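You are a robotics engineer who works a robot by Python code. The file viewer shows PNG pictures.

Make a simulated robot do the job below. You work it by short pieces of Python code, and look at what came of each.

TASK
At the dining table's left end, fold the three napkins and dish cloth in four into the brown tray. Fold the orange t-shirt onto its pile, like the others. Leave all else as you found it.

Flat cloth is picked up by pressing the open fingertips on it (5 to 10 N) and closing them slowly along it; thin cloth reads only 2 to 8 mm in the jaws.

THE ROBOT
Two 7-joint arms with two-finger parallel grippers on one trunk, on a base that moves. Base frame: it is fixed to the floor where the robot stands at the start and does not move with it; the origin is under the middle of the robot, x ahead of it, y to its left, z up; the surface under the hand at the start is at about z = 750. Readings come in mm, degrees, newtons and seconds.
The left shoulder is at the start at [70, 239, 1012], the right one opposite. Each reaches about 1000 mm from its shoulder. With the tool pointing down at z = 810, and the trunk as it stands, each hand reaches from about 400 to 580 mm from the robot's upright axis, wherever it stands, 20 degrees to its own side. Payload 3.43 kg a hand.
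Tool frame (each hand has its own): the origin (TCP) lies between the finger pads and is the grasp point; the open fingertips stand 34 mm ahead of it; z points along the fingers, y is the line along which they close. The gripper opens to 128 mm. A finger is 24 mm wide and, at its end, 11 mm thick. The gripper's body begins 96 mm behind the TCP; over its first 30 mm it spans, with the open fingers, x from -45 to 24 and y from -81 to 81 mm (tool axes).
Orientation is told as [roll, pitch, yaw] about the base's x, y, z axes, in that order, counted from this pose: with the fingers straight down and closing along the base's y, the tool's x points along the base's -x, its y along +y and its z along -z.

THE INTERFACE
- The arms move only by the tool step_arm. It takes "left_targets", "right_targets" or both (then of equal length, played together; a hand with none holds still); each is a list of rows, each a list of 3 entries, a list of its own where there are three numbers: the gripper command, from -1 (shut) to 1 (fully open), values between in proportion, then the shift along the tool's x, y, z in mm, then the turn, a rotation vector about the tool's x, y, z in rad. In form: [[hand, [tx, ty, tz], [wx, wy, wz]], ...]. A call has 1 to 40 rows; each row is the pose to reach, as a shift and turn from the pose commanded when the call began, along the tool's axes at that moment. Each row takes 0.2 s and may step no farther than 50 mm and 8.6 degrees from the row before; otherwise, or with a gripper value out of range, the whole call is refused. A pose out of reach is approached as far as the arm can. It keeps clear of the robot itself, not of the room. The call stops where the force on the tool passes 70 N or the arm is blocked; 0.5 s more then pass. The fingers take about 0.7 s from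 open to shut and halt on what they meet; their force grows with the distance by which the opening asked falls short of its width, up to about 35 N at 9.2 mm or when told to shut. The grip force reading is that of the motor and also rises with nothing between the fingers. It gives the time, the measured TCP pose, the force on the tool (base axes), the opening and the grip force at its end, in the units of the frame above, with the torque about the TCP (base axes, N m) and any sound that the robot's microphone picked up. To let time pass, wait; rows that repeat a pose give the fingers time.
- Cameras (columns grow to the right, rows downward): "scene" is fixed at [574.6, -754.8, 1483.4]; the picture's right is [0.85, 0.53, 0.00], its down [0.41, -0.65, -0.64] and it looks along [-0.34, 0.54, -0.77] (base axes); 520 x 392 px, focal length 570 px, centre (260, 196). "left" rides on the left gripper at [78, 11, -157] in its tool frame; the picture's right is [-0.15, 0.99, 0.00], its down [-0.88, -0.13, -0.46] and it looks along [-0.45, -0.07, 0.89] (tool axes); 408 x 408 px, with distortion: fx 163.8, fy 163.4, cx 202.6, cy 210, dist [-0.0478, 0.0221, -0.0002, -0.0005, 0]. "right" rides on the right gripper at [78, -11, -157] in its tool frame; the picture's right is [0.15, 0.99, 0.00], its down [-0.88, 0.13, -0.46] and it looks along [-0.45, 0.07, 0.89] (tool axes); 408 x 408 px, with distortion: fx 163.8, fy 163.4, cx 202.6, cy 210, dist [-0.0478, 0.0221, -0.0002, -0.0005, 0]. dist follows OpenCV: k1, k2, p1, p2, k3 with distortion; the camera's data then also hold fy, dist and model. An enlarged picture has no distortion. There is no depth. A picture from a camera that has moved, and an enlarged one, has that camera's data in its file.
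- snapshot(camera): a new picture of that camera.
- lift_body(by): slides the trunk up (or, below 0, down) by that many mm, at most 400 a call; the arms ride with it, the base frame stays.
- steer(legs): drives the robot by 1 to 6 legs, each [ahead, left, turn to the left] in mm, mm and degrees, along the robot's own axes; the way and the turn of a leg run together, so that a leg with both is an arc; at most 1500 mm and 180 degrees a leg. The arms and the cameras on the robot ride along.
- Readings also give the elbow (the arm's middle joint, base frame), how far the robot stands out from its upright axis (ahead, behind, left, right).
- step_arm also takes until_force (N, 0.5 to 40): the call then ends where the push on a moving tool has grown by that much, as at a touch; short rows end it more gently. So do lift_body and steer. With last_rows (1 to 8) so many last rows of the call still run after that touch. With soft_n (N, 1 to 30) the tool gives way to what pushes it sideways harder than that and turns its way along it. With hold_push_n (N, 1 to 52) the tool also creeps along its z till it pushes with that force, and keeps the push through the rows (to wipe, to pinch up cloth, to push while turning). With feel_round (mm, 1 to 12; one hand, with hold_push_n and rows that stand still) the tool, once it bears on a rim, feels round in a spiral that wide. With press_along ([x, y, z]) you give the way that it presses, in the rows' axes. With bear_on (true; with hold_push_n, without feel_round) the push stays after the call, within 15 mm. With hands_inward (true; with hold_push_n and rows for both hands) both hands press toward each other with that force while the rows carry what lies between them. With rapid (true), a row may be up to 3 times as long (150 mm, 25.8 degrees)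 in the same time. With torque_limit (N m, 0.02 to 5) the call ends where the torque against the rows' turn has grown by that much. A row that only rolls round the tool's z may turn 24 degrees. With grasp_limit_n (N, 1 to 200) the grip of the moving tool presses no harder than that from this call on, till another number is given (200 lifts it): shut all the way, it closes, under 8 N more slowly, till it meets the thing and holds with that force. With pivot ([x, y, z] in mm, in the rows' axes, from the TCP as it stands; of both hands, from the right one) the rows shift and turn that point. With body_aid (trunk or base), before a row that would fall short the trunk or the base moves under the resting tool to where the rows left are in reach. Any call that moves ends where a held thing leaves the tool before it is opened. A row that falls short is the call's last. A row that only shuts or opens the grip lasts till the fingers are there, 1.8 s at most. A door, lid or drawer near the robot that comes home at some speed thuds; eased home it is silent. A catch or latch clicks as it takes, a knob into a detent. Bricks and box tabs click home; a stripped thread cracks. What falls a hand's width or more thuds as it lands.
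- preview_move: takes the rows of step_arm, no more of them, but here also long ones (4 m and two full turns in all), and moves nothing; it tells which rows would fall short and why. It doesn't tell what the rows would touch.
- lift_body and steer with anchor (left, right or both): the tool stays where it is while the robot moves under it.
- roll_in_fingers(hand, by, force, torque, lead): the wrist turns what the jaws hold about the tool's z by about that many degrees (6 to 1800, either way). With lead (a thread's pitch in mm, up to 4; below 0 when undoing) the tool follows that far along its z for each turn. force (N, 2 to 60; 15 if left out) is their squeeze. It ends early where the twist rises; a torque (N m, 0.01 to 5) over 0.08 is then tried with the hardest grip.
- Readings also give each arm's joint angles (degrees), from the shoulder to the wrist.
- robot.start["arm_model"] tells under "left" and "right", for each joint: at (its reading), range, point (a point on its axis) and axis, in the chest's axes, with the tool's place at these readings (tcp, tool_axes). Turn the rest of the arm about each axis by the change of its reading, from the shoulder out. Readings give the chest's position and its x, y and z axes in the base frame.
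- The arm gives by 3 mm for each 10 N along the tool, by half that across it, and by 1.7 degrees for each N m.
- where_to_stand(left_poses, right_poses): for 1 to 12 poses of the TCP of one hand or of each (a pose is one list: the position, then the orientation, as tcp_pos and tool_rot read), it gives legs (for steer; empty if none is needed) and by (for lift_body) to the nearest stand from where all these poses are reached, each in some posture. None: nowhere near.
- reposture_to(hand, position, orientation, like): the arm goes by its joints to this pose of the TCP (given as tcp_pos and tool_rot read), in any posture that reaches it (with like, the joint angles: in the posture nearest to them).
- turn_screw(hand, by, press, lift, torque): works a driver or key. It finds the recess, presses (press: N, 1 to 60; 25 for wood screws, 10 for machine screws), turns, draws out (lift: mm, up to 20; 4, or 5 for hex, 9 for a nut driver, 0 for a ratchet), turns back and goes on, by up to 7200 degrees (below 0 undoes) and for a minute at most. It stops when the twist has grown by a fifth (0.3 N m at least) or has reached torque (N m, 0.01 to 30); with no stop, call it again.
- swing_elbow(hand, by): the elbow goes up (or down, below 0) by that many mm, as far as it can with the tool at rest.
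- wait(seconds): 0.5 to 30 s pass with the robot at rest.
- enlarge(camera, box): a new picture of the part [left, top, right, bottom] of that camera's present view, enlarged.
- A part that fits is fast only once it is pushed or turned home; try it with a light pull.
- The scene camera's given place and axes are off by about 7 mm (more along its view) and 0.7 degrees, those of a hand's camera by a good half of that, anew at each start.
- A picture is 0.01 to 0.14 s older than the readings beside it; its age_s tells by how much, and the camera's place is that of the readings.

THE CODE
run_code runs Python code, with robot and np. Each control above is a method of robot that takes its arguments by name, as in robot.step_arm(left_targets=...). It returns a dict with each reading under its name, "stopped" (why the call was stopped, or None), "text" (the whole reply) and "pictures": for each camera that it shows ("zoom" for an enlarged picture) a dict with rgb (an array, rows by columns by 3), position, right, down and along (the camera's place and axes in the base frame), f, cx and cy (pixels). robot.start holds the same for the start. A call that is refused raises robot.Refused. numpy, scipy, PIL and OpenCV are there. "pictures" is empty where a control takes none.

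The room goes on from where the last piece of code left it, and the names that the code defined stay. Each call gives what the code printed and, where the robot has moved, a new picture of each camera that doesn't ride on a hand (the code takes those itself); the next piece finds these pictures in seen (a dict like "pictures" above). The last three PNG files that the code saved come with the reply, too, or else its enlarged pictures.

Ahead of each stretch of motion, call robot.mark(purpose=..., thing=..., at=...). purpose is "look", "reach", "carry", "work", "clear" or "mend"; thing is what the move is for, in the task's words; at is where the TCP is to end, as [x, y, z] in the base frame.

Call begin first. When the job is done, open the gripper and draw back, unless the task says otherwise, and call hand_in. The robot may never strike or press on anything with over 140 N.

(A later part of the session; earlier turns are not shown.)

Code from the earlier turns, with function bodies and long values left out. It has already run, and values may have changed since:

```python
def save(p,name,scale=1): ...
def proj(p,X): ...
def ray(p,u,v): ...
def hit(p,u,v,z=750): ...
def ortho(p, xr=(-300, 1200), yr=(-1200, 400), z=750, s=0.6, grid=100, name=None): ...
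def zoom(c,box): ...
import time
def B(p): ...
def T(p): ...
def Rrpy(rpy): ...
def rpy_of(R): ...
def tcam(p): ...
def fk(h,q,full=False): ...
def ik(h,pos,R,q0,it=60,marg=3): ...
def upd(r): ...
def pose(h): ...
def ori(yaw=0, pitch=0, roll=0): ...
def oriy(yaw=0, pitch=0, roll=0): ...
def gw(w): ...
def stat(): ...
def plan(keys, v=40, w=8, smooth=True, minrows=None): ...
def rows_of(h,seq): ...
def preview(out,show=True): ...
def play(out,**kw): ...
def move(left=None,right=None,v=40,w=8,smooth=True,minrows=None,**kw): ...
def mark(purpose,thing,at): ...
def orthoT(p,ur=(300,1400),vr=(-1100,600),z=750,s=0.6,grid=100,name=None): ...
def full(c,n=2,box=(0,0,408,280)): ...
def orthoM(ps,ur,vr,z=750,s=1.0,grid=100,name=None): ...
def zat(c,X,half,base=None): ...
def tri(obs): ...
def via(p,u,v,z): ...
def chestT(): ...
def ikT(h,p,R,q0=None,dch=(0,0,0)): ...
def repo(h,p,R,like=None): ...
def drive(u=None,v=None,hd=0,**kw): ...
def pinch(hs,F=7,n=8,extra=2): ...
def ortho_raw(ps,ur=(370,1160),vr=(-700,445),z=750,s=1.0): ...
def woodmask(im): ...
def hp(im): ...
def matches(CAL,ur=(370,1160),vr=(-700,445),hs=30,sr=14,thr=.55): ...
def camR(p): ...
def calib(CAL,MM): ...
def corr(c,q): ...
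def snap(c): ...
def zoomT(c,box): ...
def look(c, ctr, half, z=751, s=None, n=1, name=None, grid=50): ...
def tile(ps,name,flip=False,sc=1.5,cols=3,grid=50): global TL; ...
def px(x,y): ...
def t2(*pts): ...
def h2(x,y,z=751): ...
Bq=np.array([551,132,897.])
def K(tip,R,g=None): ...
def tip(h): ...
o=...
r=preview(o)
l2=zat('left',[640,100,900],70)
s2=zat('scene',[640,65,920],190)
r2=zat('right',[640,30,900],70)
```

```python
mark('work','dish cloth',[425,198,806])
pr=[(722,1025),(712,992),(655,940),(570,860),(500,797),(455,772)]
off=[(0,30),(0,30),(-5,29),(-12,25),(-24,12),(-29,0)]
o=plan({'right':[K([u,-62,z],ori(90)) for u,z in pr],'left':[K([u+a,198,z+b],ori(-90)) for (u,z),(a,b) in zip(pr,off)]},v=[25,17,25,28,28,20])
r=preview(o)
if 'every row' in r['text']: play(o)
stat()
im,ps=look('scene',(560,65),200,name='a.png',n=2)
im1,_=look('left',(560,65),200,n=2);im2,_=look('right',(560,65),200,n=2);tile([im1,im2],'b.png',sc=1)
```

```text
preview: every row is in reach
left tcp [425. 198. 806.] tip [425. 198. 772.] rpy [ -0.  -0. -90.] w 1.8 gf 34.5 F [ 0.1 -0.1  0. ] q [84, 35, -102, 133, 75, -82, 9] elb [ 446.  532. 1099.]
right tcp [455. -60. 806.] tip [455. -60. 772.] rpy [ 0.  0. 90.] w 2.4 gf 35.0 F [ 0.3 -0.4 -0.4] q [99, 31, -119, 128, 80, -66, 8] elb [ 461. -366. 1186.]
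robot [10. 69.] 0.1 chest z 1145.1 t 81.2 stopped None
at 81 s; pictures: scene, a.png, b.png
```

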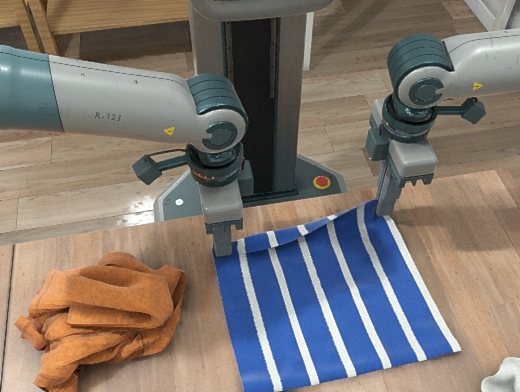

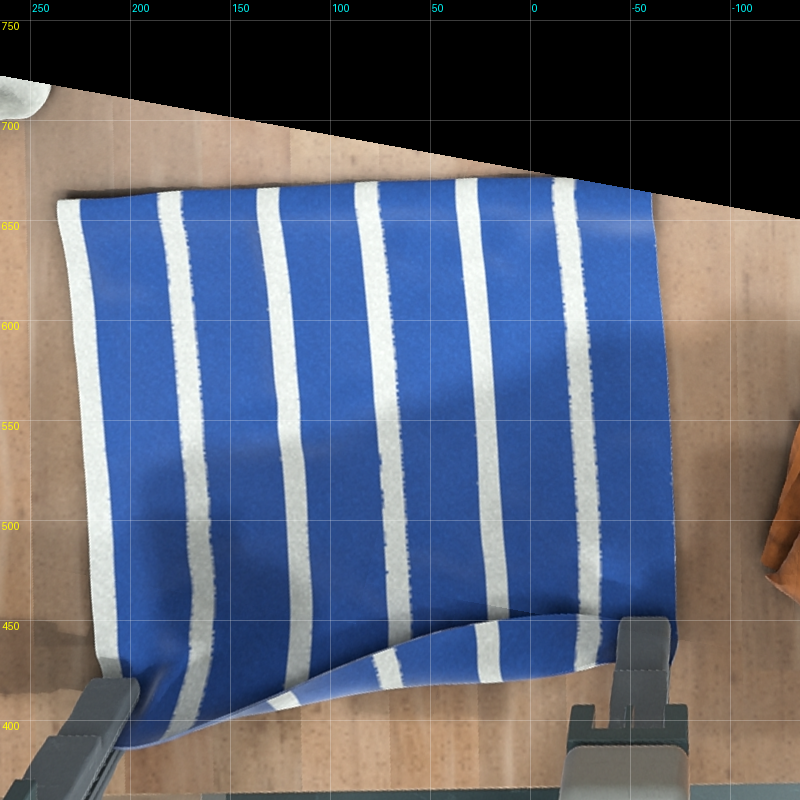

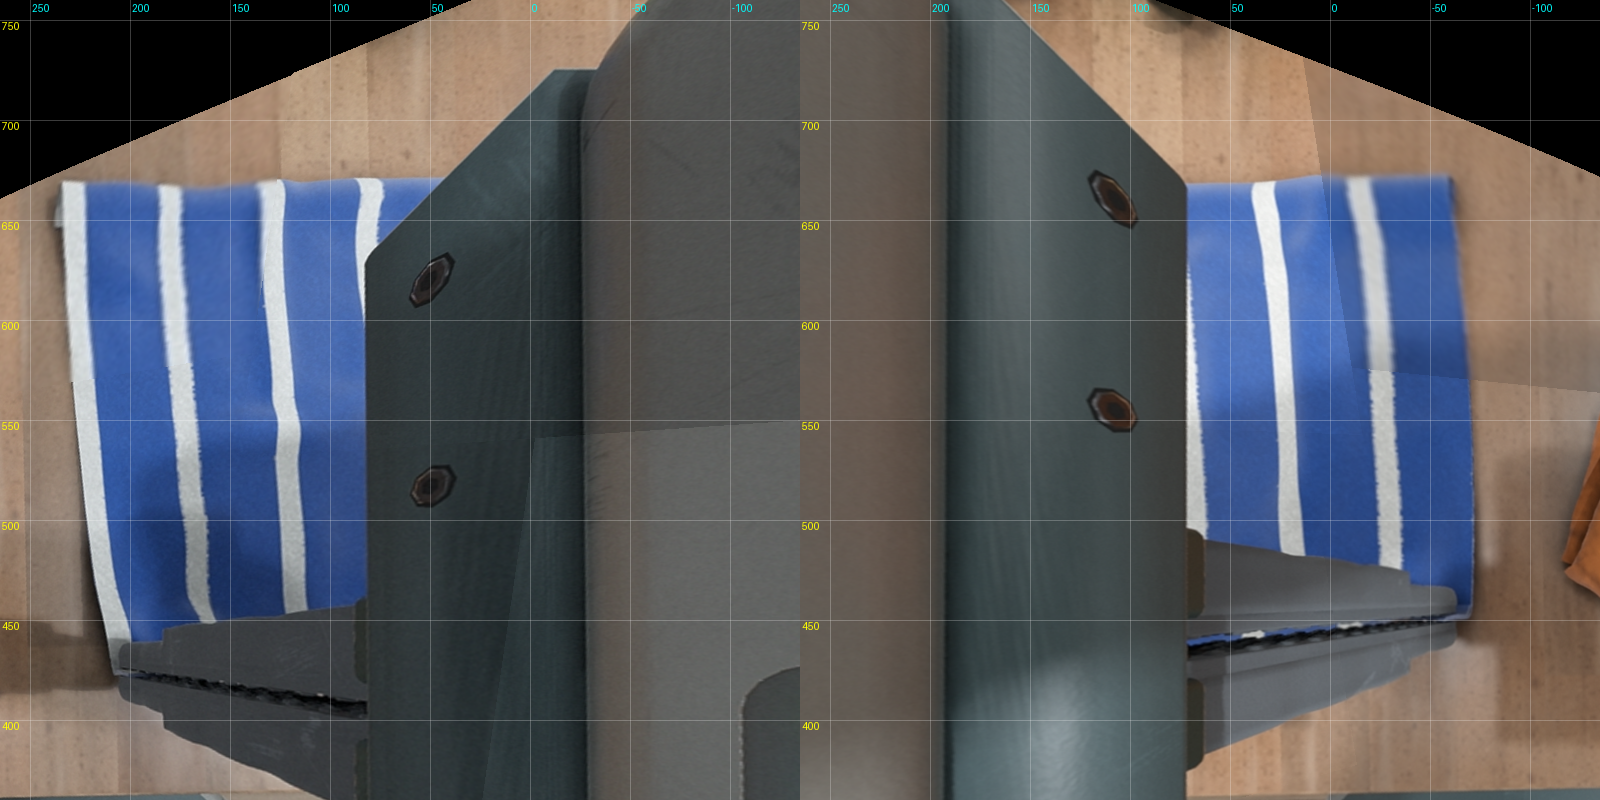

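```python
l2=zat('left',[655,225,752],18);s2=zat('scene',[655,215,752],30);r2=zat('right',[660,-55,752],18)
tile([l2,s2,r2],'a.png',sc=1.4)
```

```text
at 81 s; pictures: a.png
```

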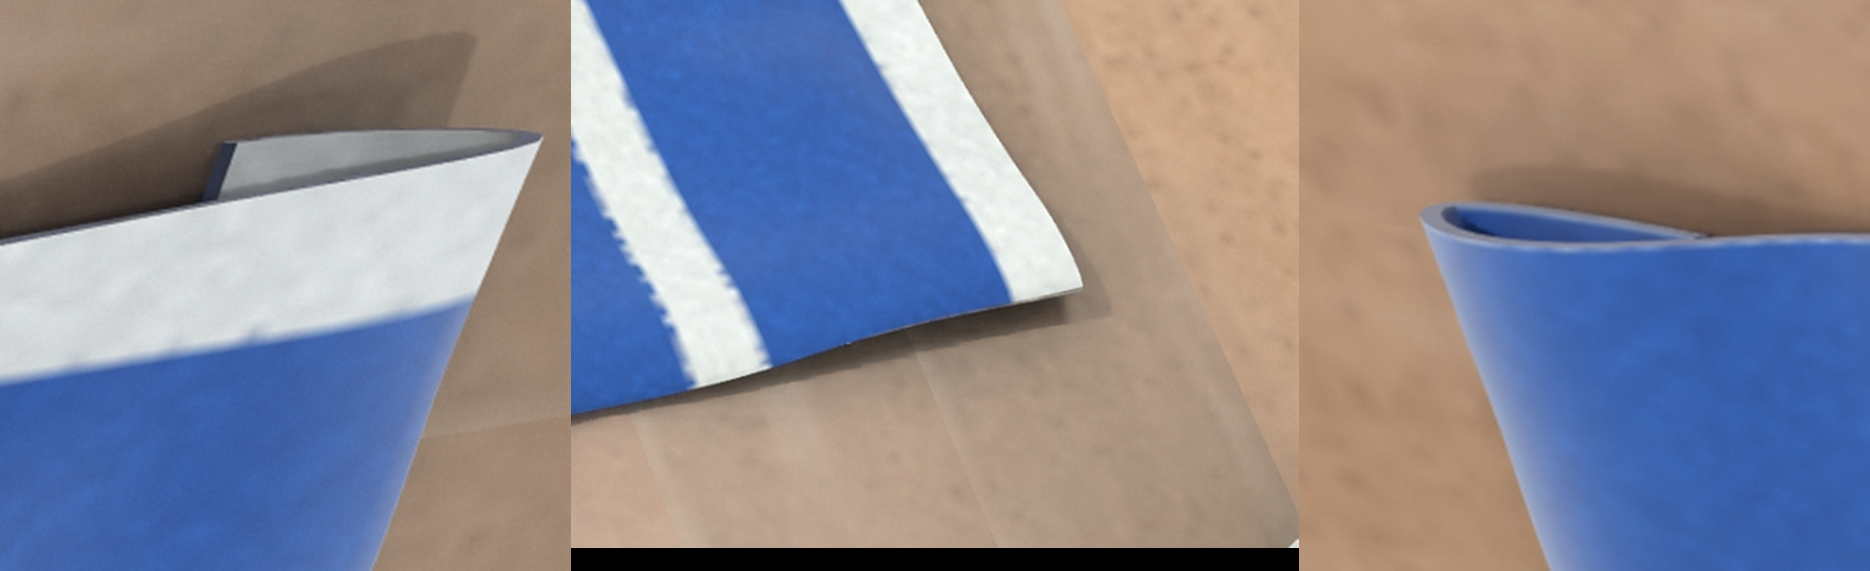

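```python
mark('mend','dish cloth',[385,196,806])
o=plan({'right':[K([403,-64,770],ori(90,-14))],'left':[K([376,196,770],ori(-90,-14))]},v=12)
r=preview(o)
if 'every row' in r['text']: play(o)
stat()
im,ps=look('scene',(530,65),200,n=2)
l2=zat('left',[620,225,752],25);r2=zat('right',[625,-55,752],25)
tile([im,l2,r2],'a.png',sc=1)
```

```text
preview: every row is in reach
left tcp [384. 196. 804.] tip [376. 196. 770.] rpy [-14.  -0. -90.] w 1.8 gf 34.7 F [-0.   0.3 -0.5] q [82, 35, -101, 130, 88, -81, 5] elb [ 445.  530. 1088.]
right tcp [412. -65. 803.] tip [404. -64. 770.] rpy [14. -0. 90.] w 2.4 gf 35.5 F [-0.2  0.2  0.6] q [97, 32, -119, 126, 94, -66, -1] elb [ 458. -372. 1176.]
robot [10. 69.] 0.1 chest z 1144.9 t 83.3 stopped None
at 83 s; pictures: scene, a.png
```

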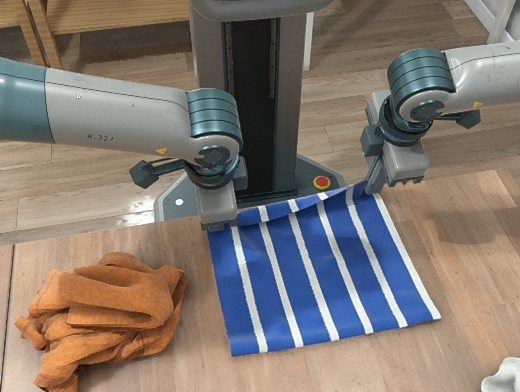

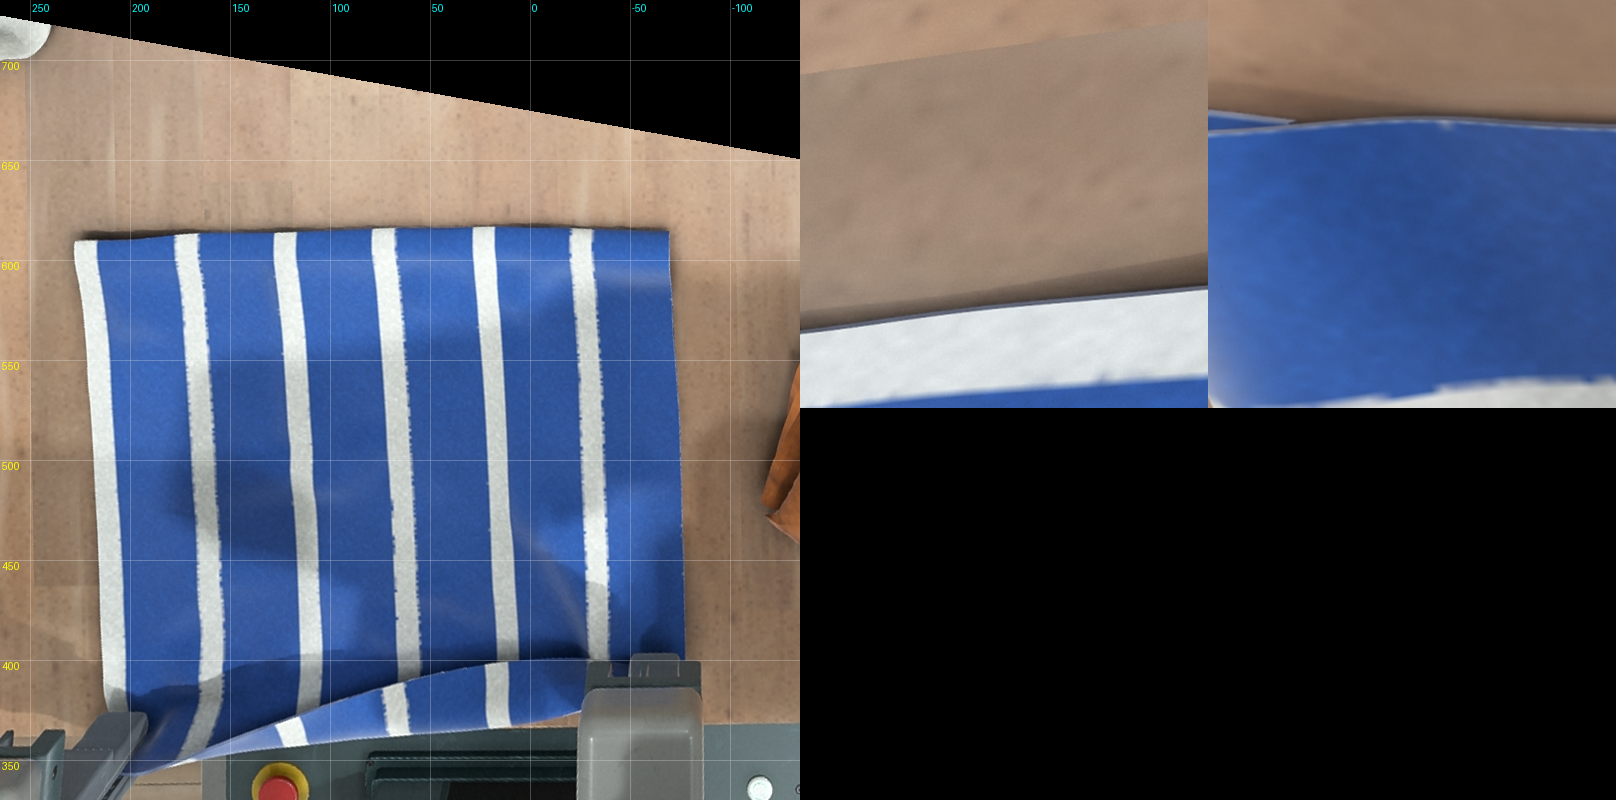

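```python
mark('mend','dish cloth',[735,198,1090])
pr=[(480,850),(600,975),(680,1022),(735,1028)]
off=[(-20,18),(-5,28),(0,29),(0,29)]
o=plan({'right':[K([u,-62,z],ori(90)) for u,z in pr],'left':[K([u+a,198,z+b],ori(-90)) for (u,z),(a,b) in zip(pr,off)]},v=[35,35,25,14])
r=preview(o)
if 'every row' in r['text']: play(o)
stat();time.sleep(2)
l2=zat('left',[730,210,800],35);r2=zat('right',[730,-65,800],35);s2=zat('scene',[730,65,850],150)
tile([l2,s2,r2],'a.png',sc=1.4)
```

```text
preview: every row is in reach
left tcp [ 736.  197. 1090.] tip [ 736.  197. 1056.] rpy [ -0.   0. -90.] w 1.8 gf 34.5 F [-0.5  0.3  0.3] q [105, 19, -89, 65, 100, -102, -43] elb [ 483.  415. 1256.]
right tcp [ 735.  -61. 1062.] tip [ 735.  -61. 1028.] rpy [-0.  0. 90.] w 2.4 gf 35.4 F [-0.6 -0.1 -0.5] q [112, 19, -107, 68, 112, -89, -44] elb [ 470. -281. 1291.]
robot [10. 69.] 0.1 chest z 1145.3 t 87.4 stopped None
at 91 s; pictures: scene, a.png
```

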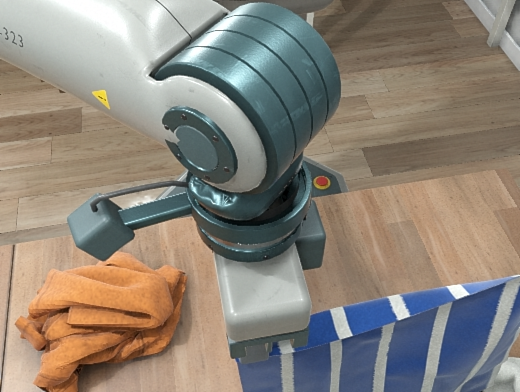

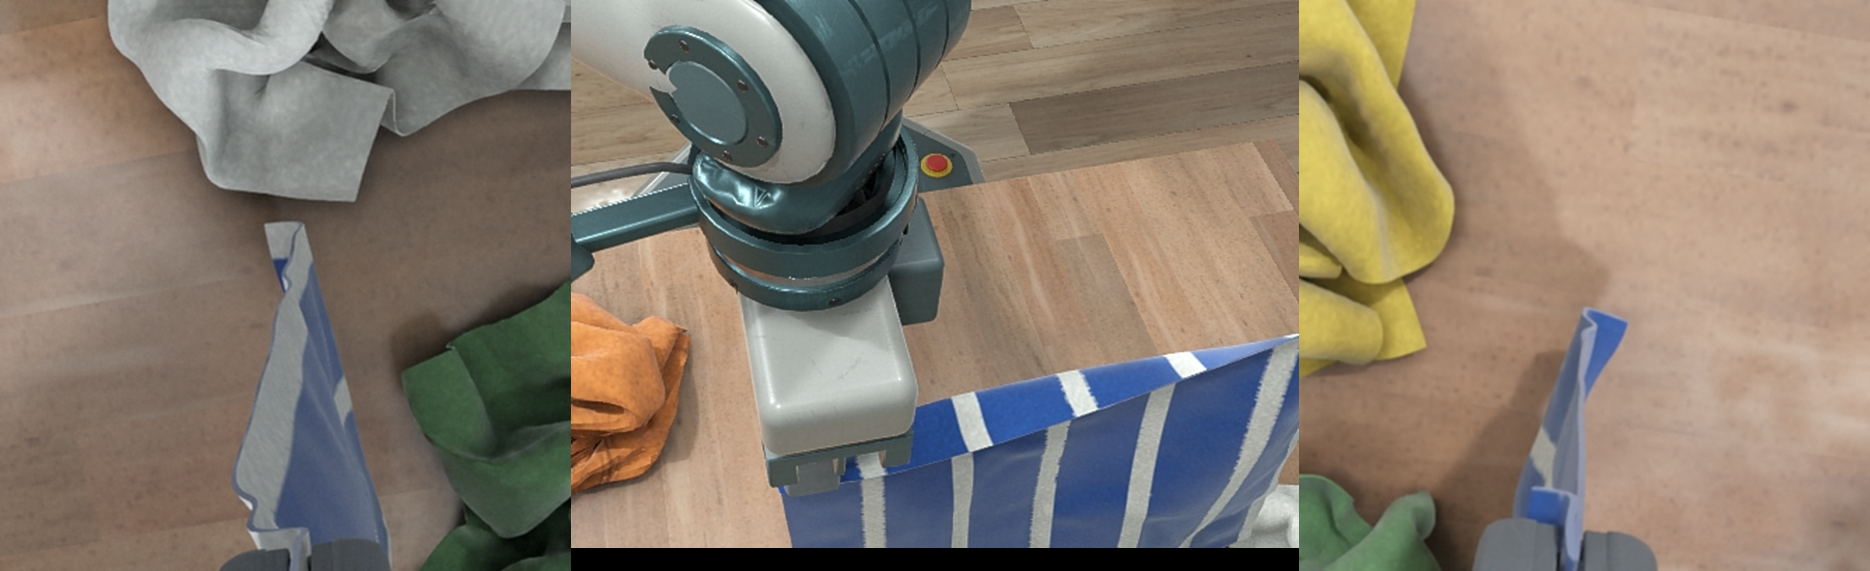

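```python
mark('mend','dish cloth',[700,196,800])
pr=[(680,1030),(460,1030),(392,1026),(420,1000),(470,965),(550,885),(630,805),(672,765),(684,757)]
off=[(0,29),(0,29),(0,29),(0,29),(5,28),(10,27),(20,20),(25,13),(26,12)]
o=plan({'right':[K([u,-62,z],ori(90)) for u,z in pr],'left':[K([u+a,198,z+b],ori(-90)) for (u,z),(a,b) in zip(pr,off)]},v=[25,35,16,14,20,28,28,22,8])
r=preview(o)
if 'every row' in r['text']: play(o)
stat()
im,ps=look('scene',(580,65),200,n=2)
l2=zat('left',[705,190,765],50);r2=zat('right',[690,-55,755],50)
tile([im,l2,r2],'a.png',sc=1)
```

```text
preview: every row is in reach
left tcp [710. 197. 803.] tip [710. 197. 769.] rpy [  0.  -0. -90.] w 1.8 gf 34.7 F [-0.5 -0.4  0.1] q [85, 23, -98, 77, 88, -79, -36] elb [ 486.  448. 1106.]
right tcp [684. -62. 791.] tip [683. -62. 757.] rpy [ 0.  0. 90.] w 2.4 gf 34.7 F [-0.6 -0.1 -0.3] q [94, 23, -115, 83, 97, -67, -32] elb [ 488. -309. 1159.]
robot [10. 69.] 0.1 chest z 1144.7 t 98.9 stopped None
at 99 s; pictures: scene, a.png
```

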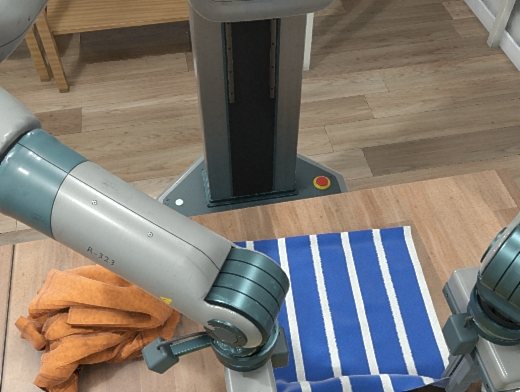

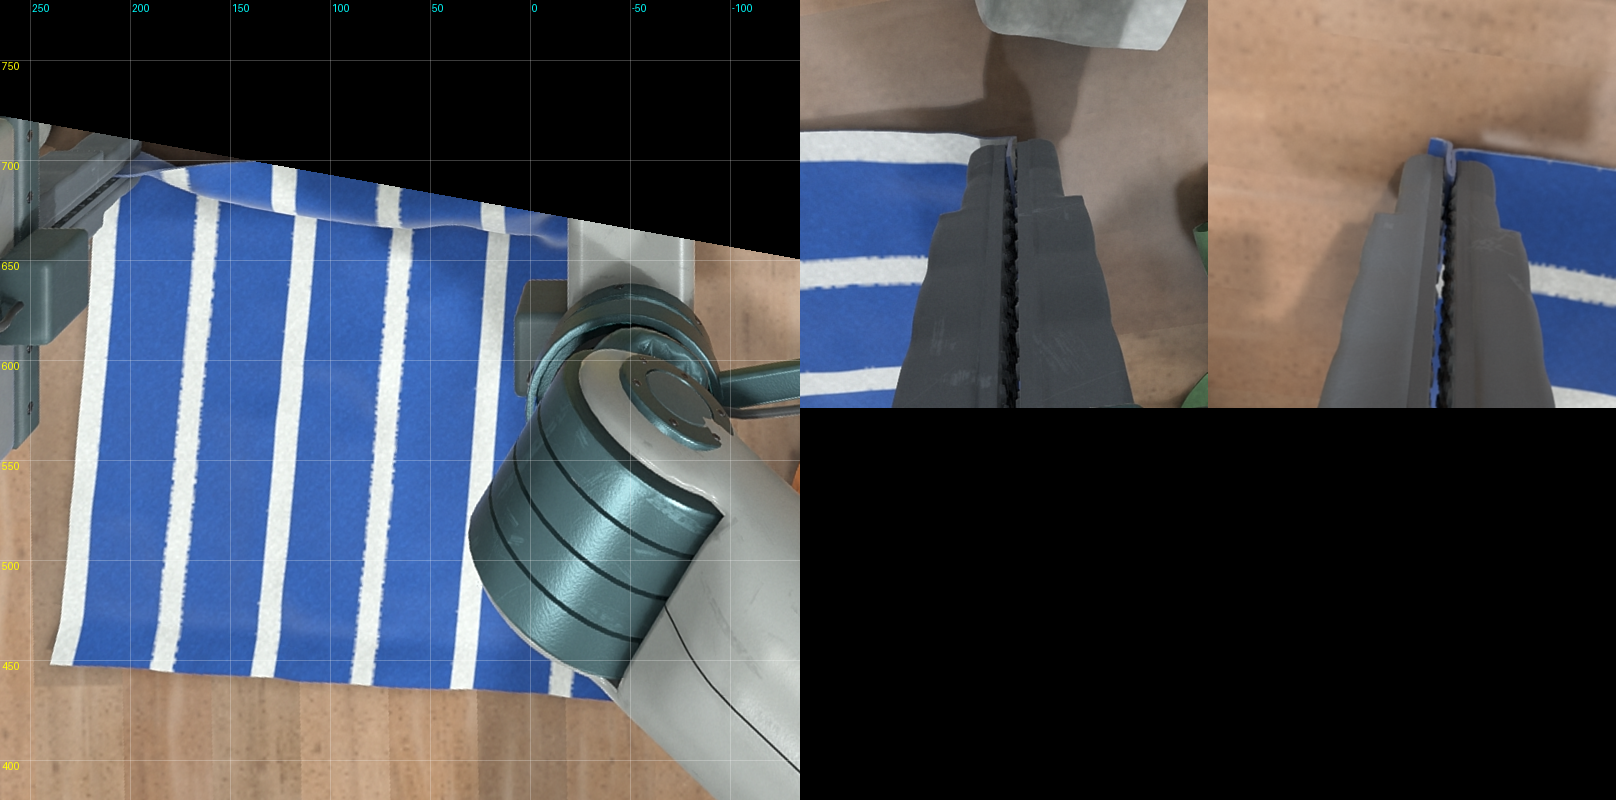

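```python
mark('work','dish cloth',[705,-62,785])
o=plan({'right':[K([684,-62,750.3],ori(90)),K([707,-62,750.3],ori(90),gw(46)),K([707,-62,750.3],ori(90),gw(46)),K([707,-62,765],ori(90),gw(46))]},v=15,smooth=False,minrows=[2,6,1,1])
play(o);stat()
im,ps=look('right',(700,-40),70,grid=20)
tile([im,ps[-1]],'a.png',sc=1)
```

```text
left tcp [710. 198. 804.] tip [710. 198. 770.] rpy [  0.  -0. -90.] w 1.8 gf 34.7 F [-0.1 -0.1  0.1] q [85, 23, -98, 77, 88, -79, -36] elb [ 486.  449. 1105.]
right tcp [707. -62. 799.] tip [707. -62. 765.] rpy [-0. -0. 90.] w 45.6 gf 0.1 F [-0.4  0.3 -0.2] q [94, 22, -115, 78, 99, -68, -36] elb [ 491. -298. 1160.]
robot [10. 69.] 0.1 chest z 1143.4 t 101.4 stopped None
at 101 s; pictures: scene, a.png
```

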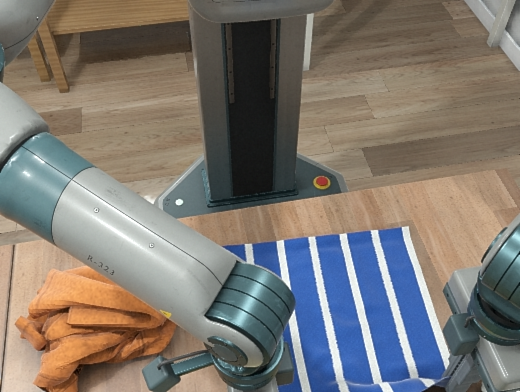

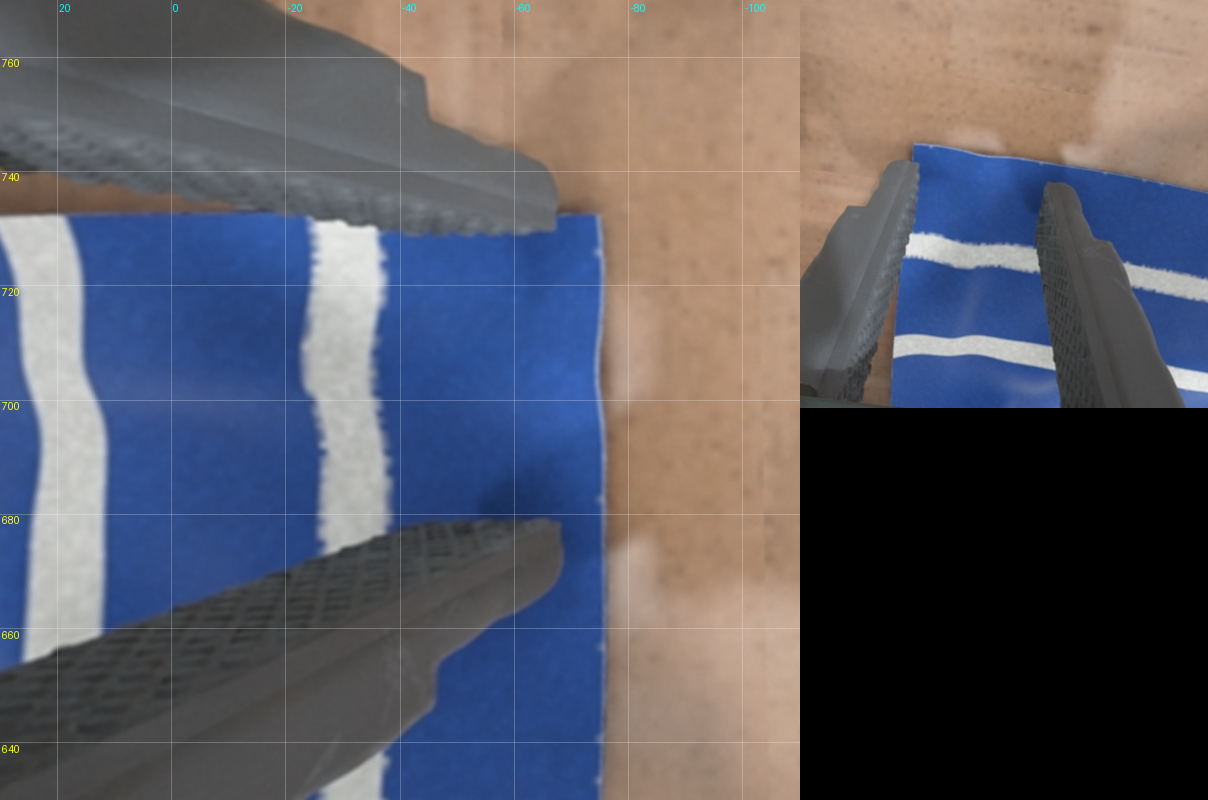

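```python
def pinch2(spec,n=5,depth=2.3,v=12):
    # spec {hand:(u,v,ztouch,R,w)}: down onto the cloth, press by position, close slowly
    keys={}
    for h,(u,vv,z,R,w) in spec.items():
        keys[h]=[K([u,vv,z+6],R,gw(w)),K([u,vv,z-depth],R,gw(w)),K([u,vv,z-depth],R,gw(w)),K([u,vv,z-depth],R,-1),K([u,vv,z-depth],R,-1)]
    return play(plan(keys,v=[30,6,v,v,v],smooth=False,minrows=[2,2,1,n,2]))
mark('reach','dish cloth',[716,-61,785])
r=pinch2({'right':(716,-61,751,ori(90),26)});stat()
r2=zat('right',[716,-61,755],35);tile([r2],'a.png',sc=1.2)
```

```text
left tcp [710. 198. 803.] tip [710. 198. 769.] rpy [  0.  -0. -90.] w 1.8 gf 35.0 F [-0.1 -0.1 -0.1] q [85, 23, -98, 77, 88, -79, -36] elb [ 486.  448. 1105.]
right tcp [717. -61. 785.] tip [717. -61. 751.] rpy [ 0. -0. 90.] w 2.1 gf 35.2 F [0.1 0.  4.3] q [92, 20, -114, 75, 99, -68, -38] elb [ 494. -290. 1147.]
robot [10. 69.] 0.1 chest z 1143.4 t 113.9 stopped None
at 114 s; pictures: scene, a.png
```

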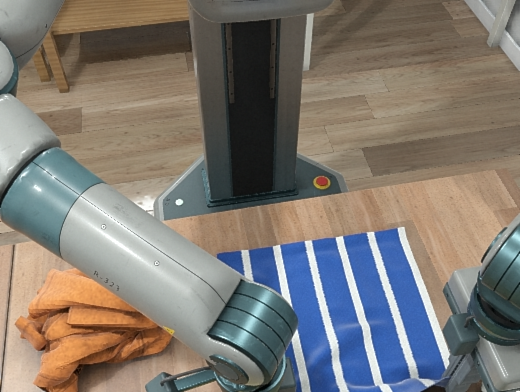

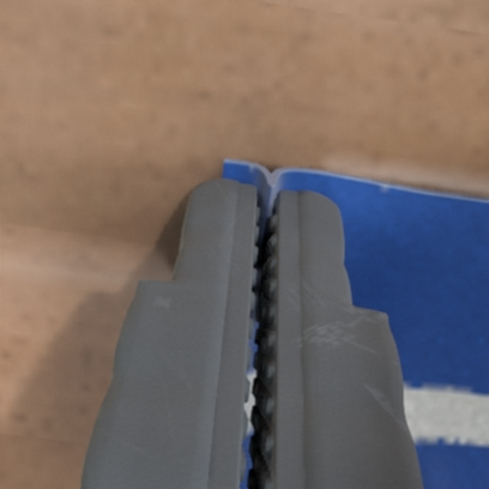

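```python
im,ps=look('scene',(560,85),200,n=2,name='a.png')
```

```text
at 114 s; pictures: a.png
```

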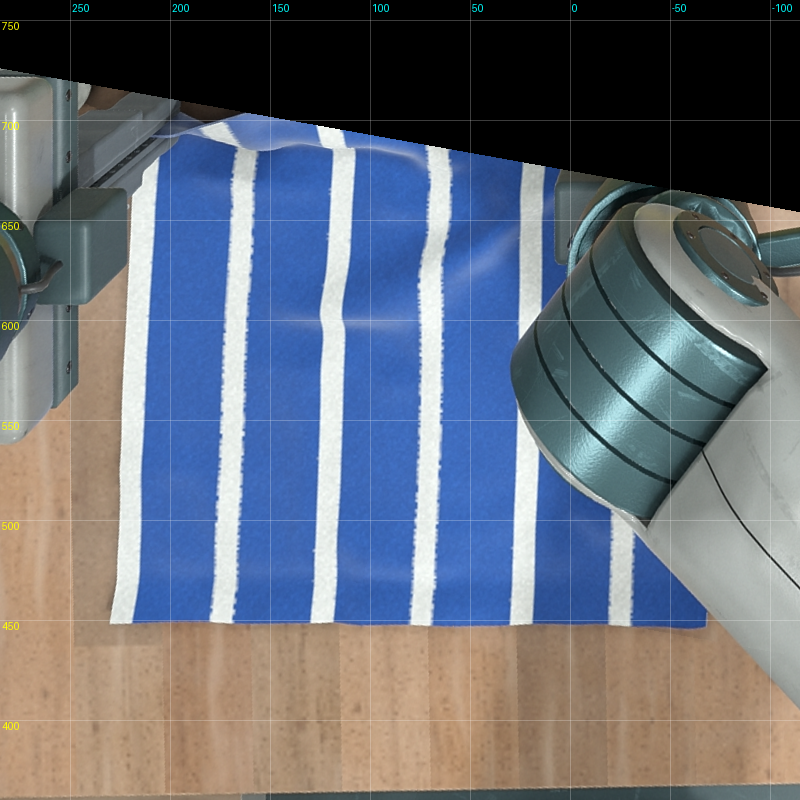

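```python
mark('work','dish cloth',[455,216,792])
pr=[(690,785,0),(640,842,5),(592,866,12),(540,838,22),(492,788,32),(470,766,35)]
vr_=np.linspace(-61,-52,7)[1:];vl_=np.linspace(200,216,7)[1:]
o=plan({'right':[K([u,vv,z],ori(90,p)) for (u,z,p),vv in zip(pr,vr_)],'left':[K([u+4,vv,z+(6 if i==0 else 0)],ori(-90,p)) for i,((u,z,p),vv) in enumerate(zip(pr,vl_))]},v=[18,22,22,22,20,12])
r=preview(o)
if 'every row' in r['text']: play(o)
stat()
im,ps=look('scene',(530,85),180,n=2)
l2=zat('left',[470,210,760],55);r2=zat('right',[470,-50,760],55)
tile([im,l2,r2],'a.png',sc=1)
```

```text
preview: left hand would fall short: row 19, 20 (row 19: joint 4 at its end (1 is at the shoulder); short by 12.0 mm and 1.0 degrees; the last pose is in reach with the trunk moved by 50.0 mm; with body_aid the robot looks for a place from which the rows are in reach)
right hand would fall short: row 19, 20 (row 19: joint 4 at its end (1 is at the shoulder); short by 6.0 mm and 1.0 degrees; the last pose is in reach with the trunk moved by 50.0 mm; with body_aid the robot looks for a place from which the rows are in reach)
left tcp [710. 198. 803.] tip [710. 198. 769.] rpy [  0.  -0. -90.] w 1.8 gf 35.0 F [-0.1 -0.1 -0.1] q [85, 23, -98, 77, 88, -79, -36] elb [ 486.  448. 1105.]
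right tcp [717. -61. 785.] tip [717. -61. 751.] rpy [ 0. -0. 90.] w 2.1 gf 35.2 F [0.1 0.  4.3] q [92, 20, -114, 75, 99, -68, -38] elb [ 494. -290. 1147.]
robot [10. 69.] 0.1 chest z 1143.4 t 113.9 stopped None
at 114 s; pictures: scene, a.png
```

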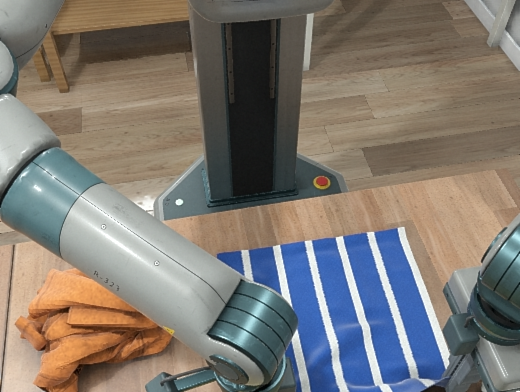

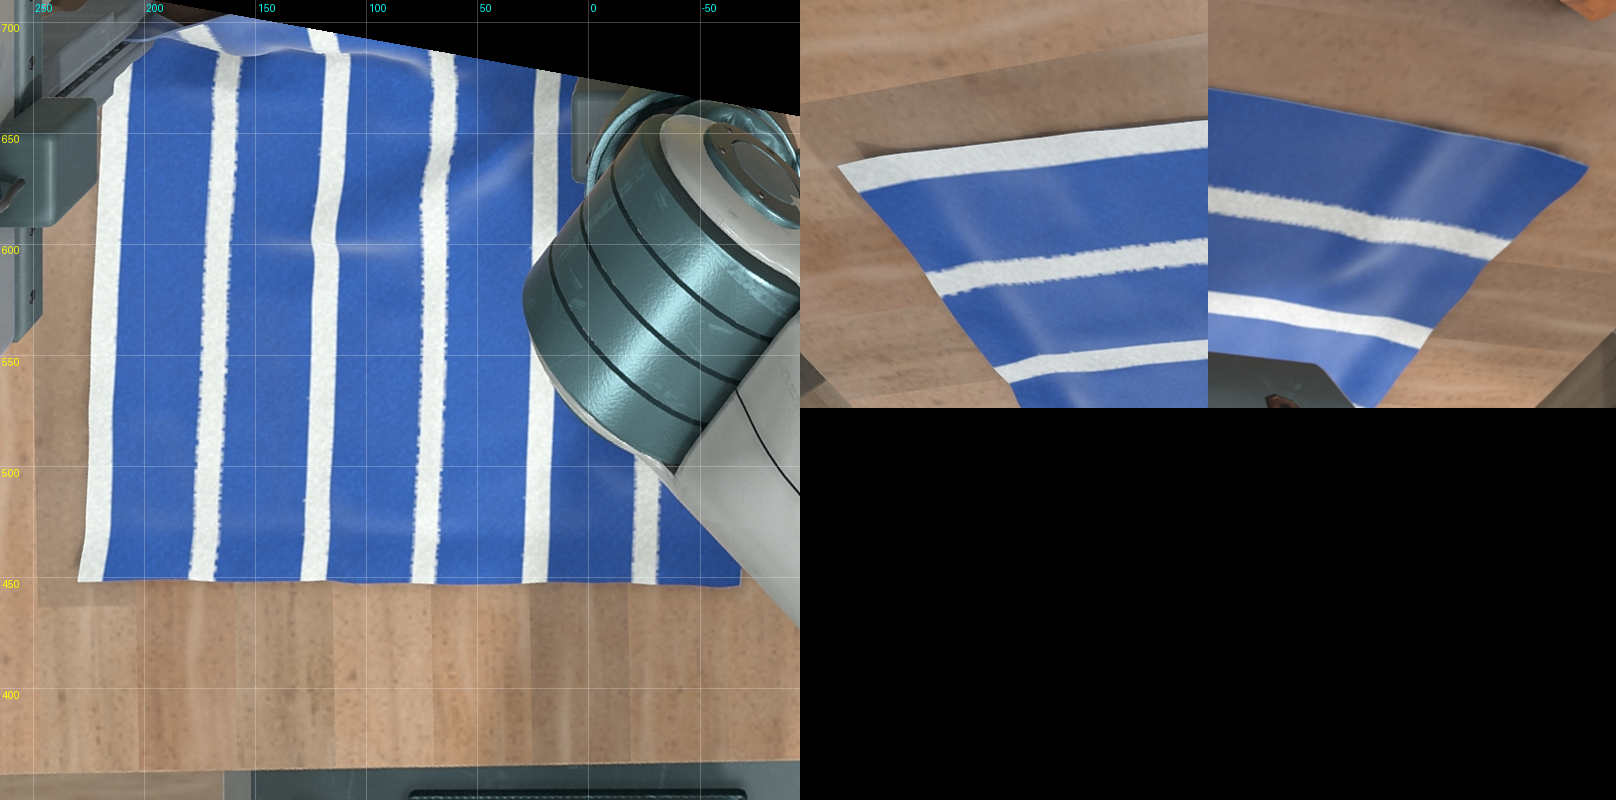

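```python
def go(o,**kw):
    r=preview(o,show=False)
    if 'every row' in r['text']: return play(o,**kw)
    print('NOT MOVED:',r['text'][:600]);raise RuntimeError('out of reach')
pr=[(690,785,0),(640,842,5),(592,866,10),(540,838,17),(492,788,23),(470,764,26)]
o=plan({'right':[K([u,vv,z],ori(90,p)) for (u,z,p),vv in zip(pr,vr_)],'left':[K([u+4,vv,z+(6 if i==0 else 0)],ori(-90,p)) for i,((u,z,p),vv) in enumerate(zip(pr,vl_))]},v=[18,22,22,22,20,12])
go(o);stat()
im,ps=look('scene',(530,85),180,n=2)
l2=zat('left',[480,210,760],55);r2=zat('right',[480,-50,760],55)
tile([im,l2,r2],'a.png',sc=1)
```

```text
left tcp [459. 215. 795.] tip [474. 215. 764.] rpy [ 26.  -0. -90.] w 1.8 gf 35.0 F [ 0.3 -1.3  0. ] q [80, 36, -109, 143, 40, -91, 21] elb [ 438.  537. 1069.]
right tcp [454. -54. 792.] tip [469. -53. 762.] rpy [-26.   0.  90.] w 2.1 gf 35.0 F [-0.9 -0.2  0.2] q [93, 26, -125, 142, 41, -83, 36] elb [ 479. -333. 1146.]
robot [10. 69.] 0.1 chest z 1145.2 t 119.1 stopped None
at 119 s; pictures: scene, a.png
```

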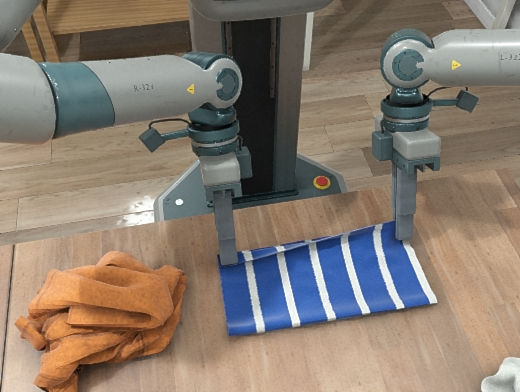

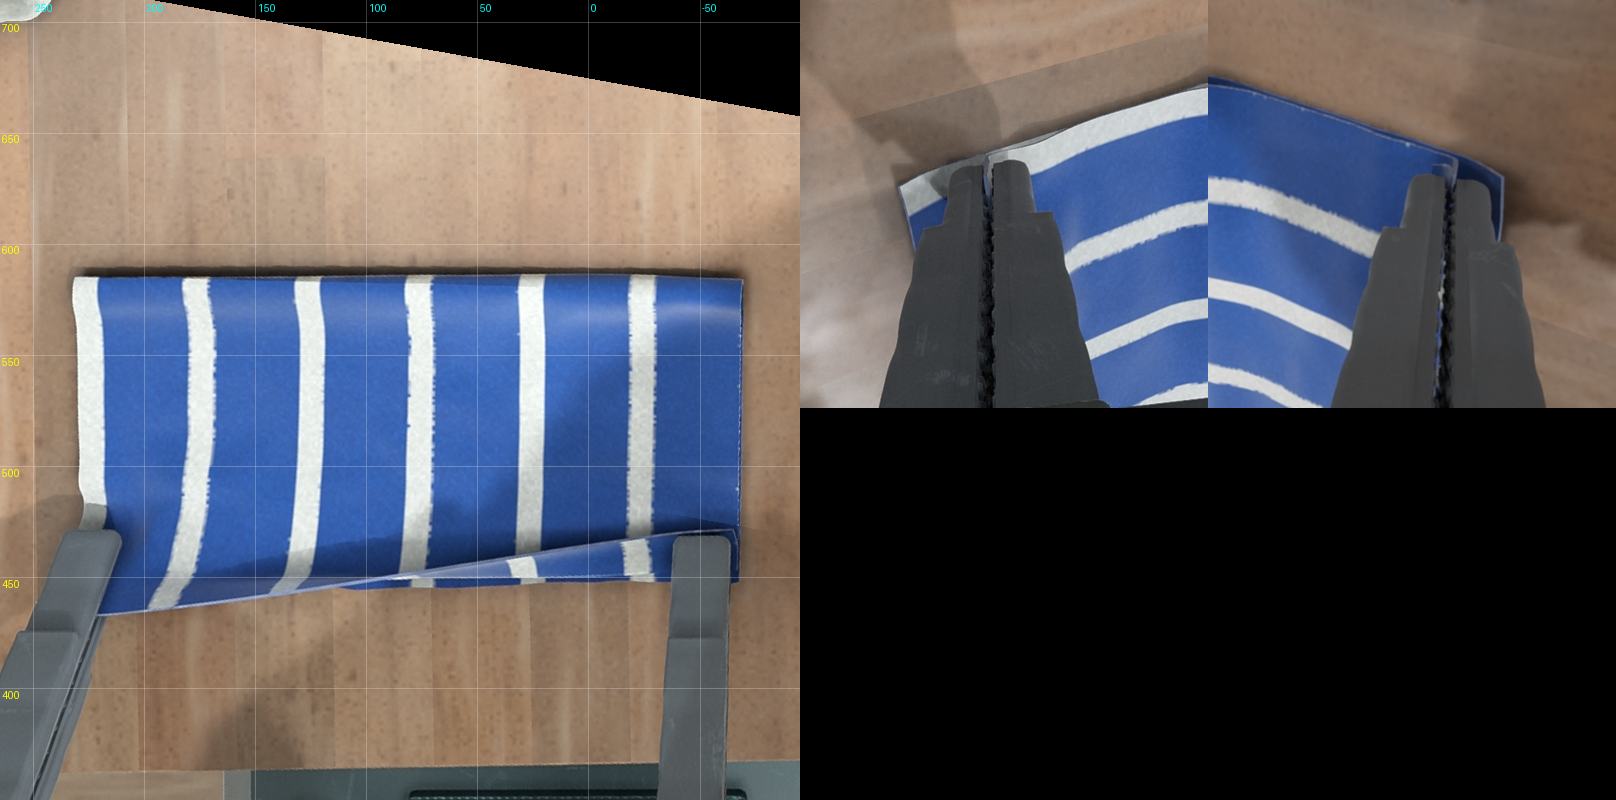

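```python
mark('clear','dish cloth',[430,216,830])
o=plan({'right':[K([470,-53,763],ori(90,22),gw(30)),K([452,-53,757],ori(90,8),gw(34)),K([418,-53,756],ori(90,0),gw(34)),K([430,-60,830],ori(90,0),gw(50))],
        'left':[K([474,215,764],ori(-90,22),gw(30)),K([455,215,757],ori(-90,8),gw(34)),K([418,215,756],ori(-90,0),gw(34)),K([430,220,830],ori(-90,0),gw(50))]},v=[10,10,14,30],minrows=[3,1,1,1])
go(o);stat()
im,ps=look('scene',(530,85),180,n=2)
l2=zat('left',[480,190,760],55);r2=zat('right',[480,-40,760],55)
tile([im,l2,r2],'a.png',sc=1)
```

```text
left tcp [430. 220. 863.] tip [430. 221. 829.] rpy [  0.   0. -90.] w 50.1 gf 0.0 F [-0.1 -0.1 -0.1] q [90, 39, -99, 136, 84, -84, 7] elb [ 433.  556. 1143.]
right tcp [430. -60. 864.] tip [430. -60. 830.] rpy [-0.  0. 90.] w 50.1 gf 0.1 F [-0.6 -0.8 -0.9] q [106, 31, -118, 135, 86, -67, 11] elb [ 451. -367. 1239.]
robot [10. 69.] 0.1 chest z 1144.8 t 122.3 stopped None
at 122 s; pictures: scene, a.png
```

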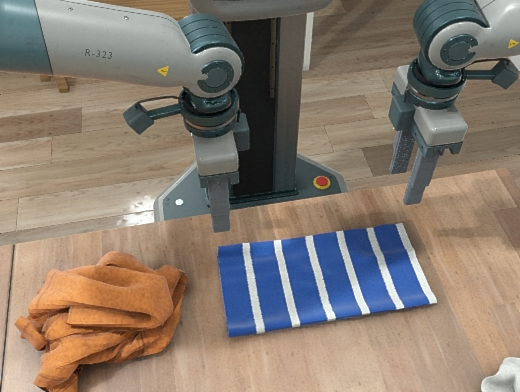

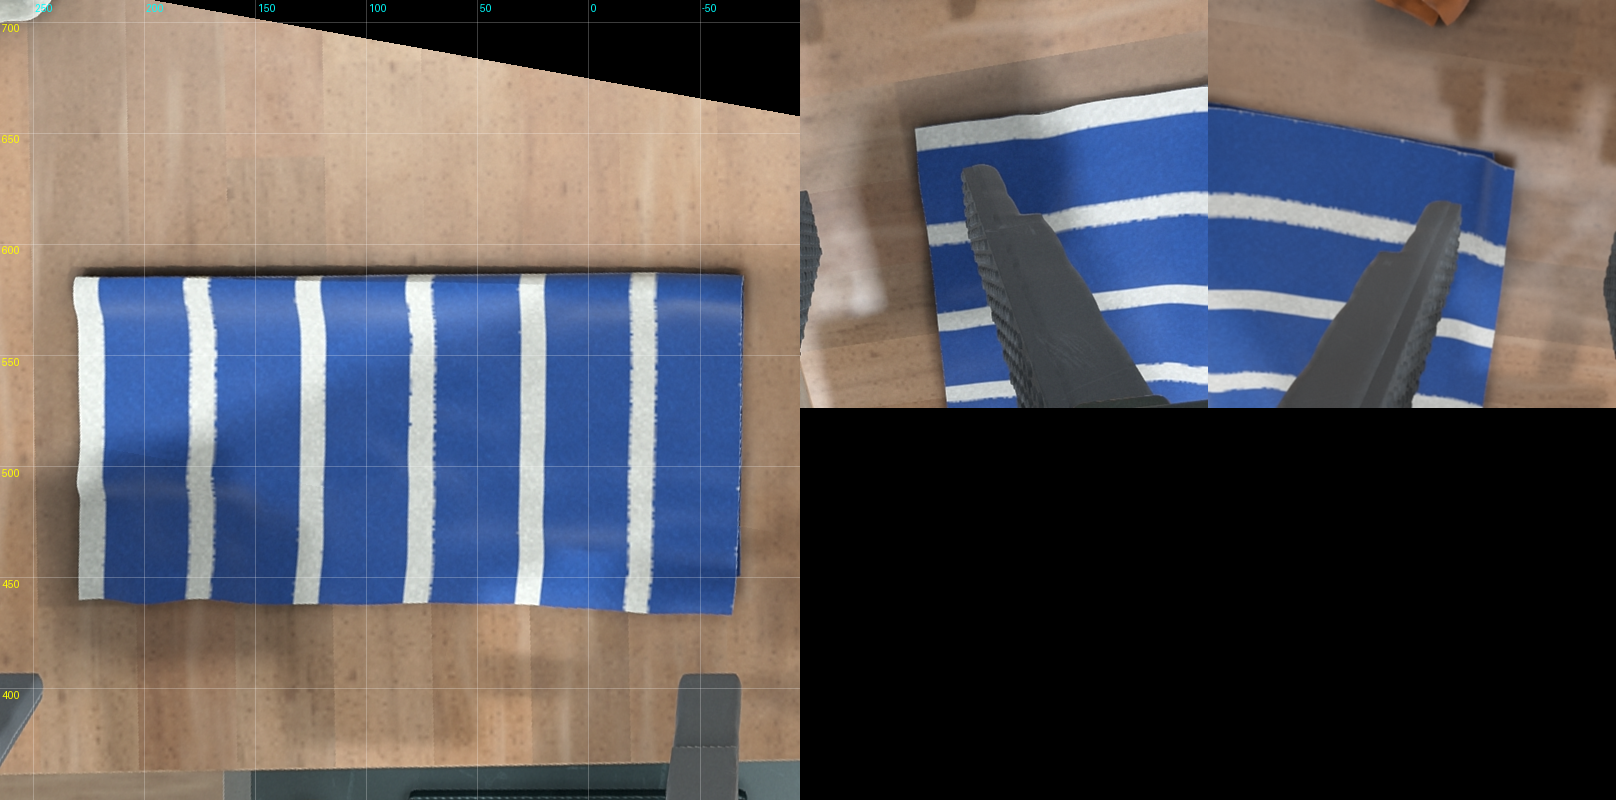

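```python
mark('look','table legs, for the drive to the brown tray',[470,530,890])
go(plan({'left':[([470,530,890],ori(-70),gw(100))],'right':[([440,-190,960],ori(60),gw(60))]},v=42));stat()
L=snap('left');l2=zat('left',[450,380,350],60)
tile([L,l2],'a.png',sc=2)
orthoM([L,l2],(-200,1200),(-200,900),z=0,s=.6,name='b.png')
```

```text
left tcp [469. 530. 890.] tip [469. 530. 856.] rpy [  0.   0. -70.] w 100.2 gf 0.0 F [-0.6 -0.2 -0.3] q [94, 80, -97, 120, 88, -86, -29] elb [ 191.  724. 1149.]
right tcp [ 440. -190.  960.] tip [ 440. -190.  926.] rpy [ 0.  0. 60.] w 60.3 gf 0.1 F [-0.9 -0.2 -0.3] q [121, 54, -119, 136, 101, -76, 16] elb [ 325. -499. 1275.]
robot [10. 69.] 0.1 chest z 1145.6 t 125.8 stopped None
at 126 s; pictures: scene, a.png, b.png
```

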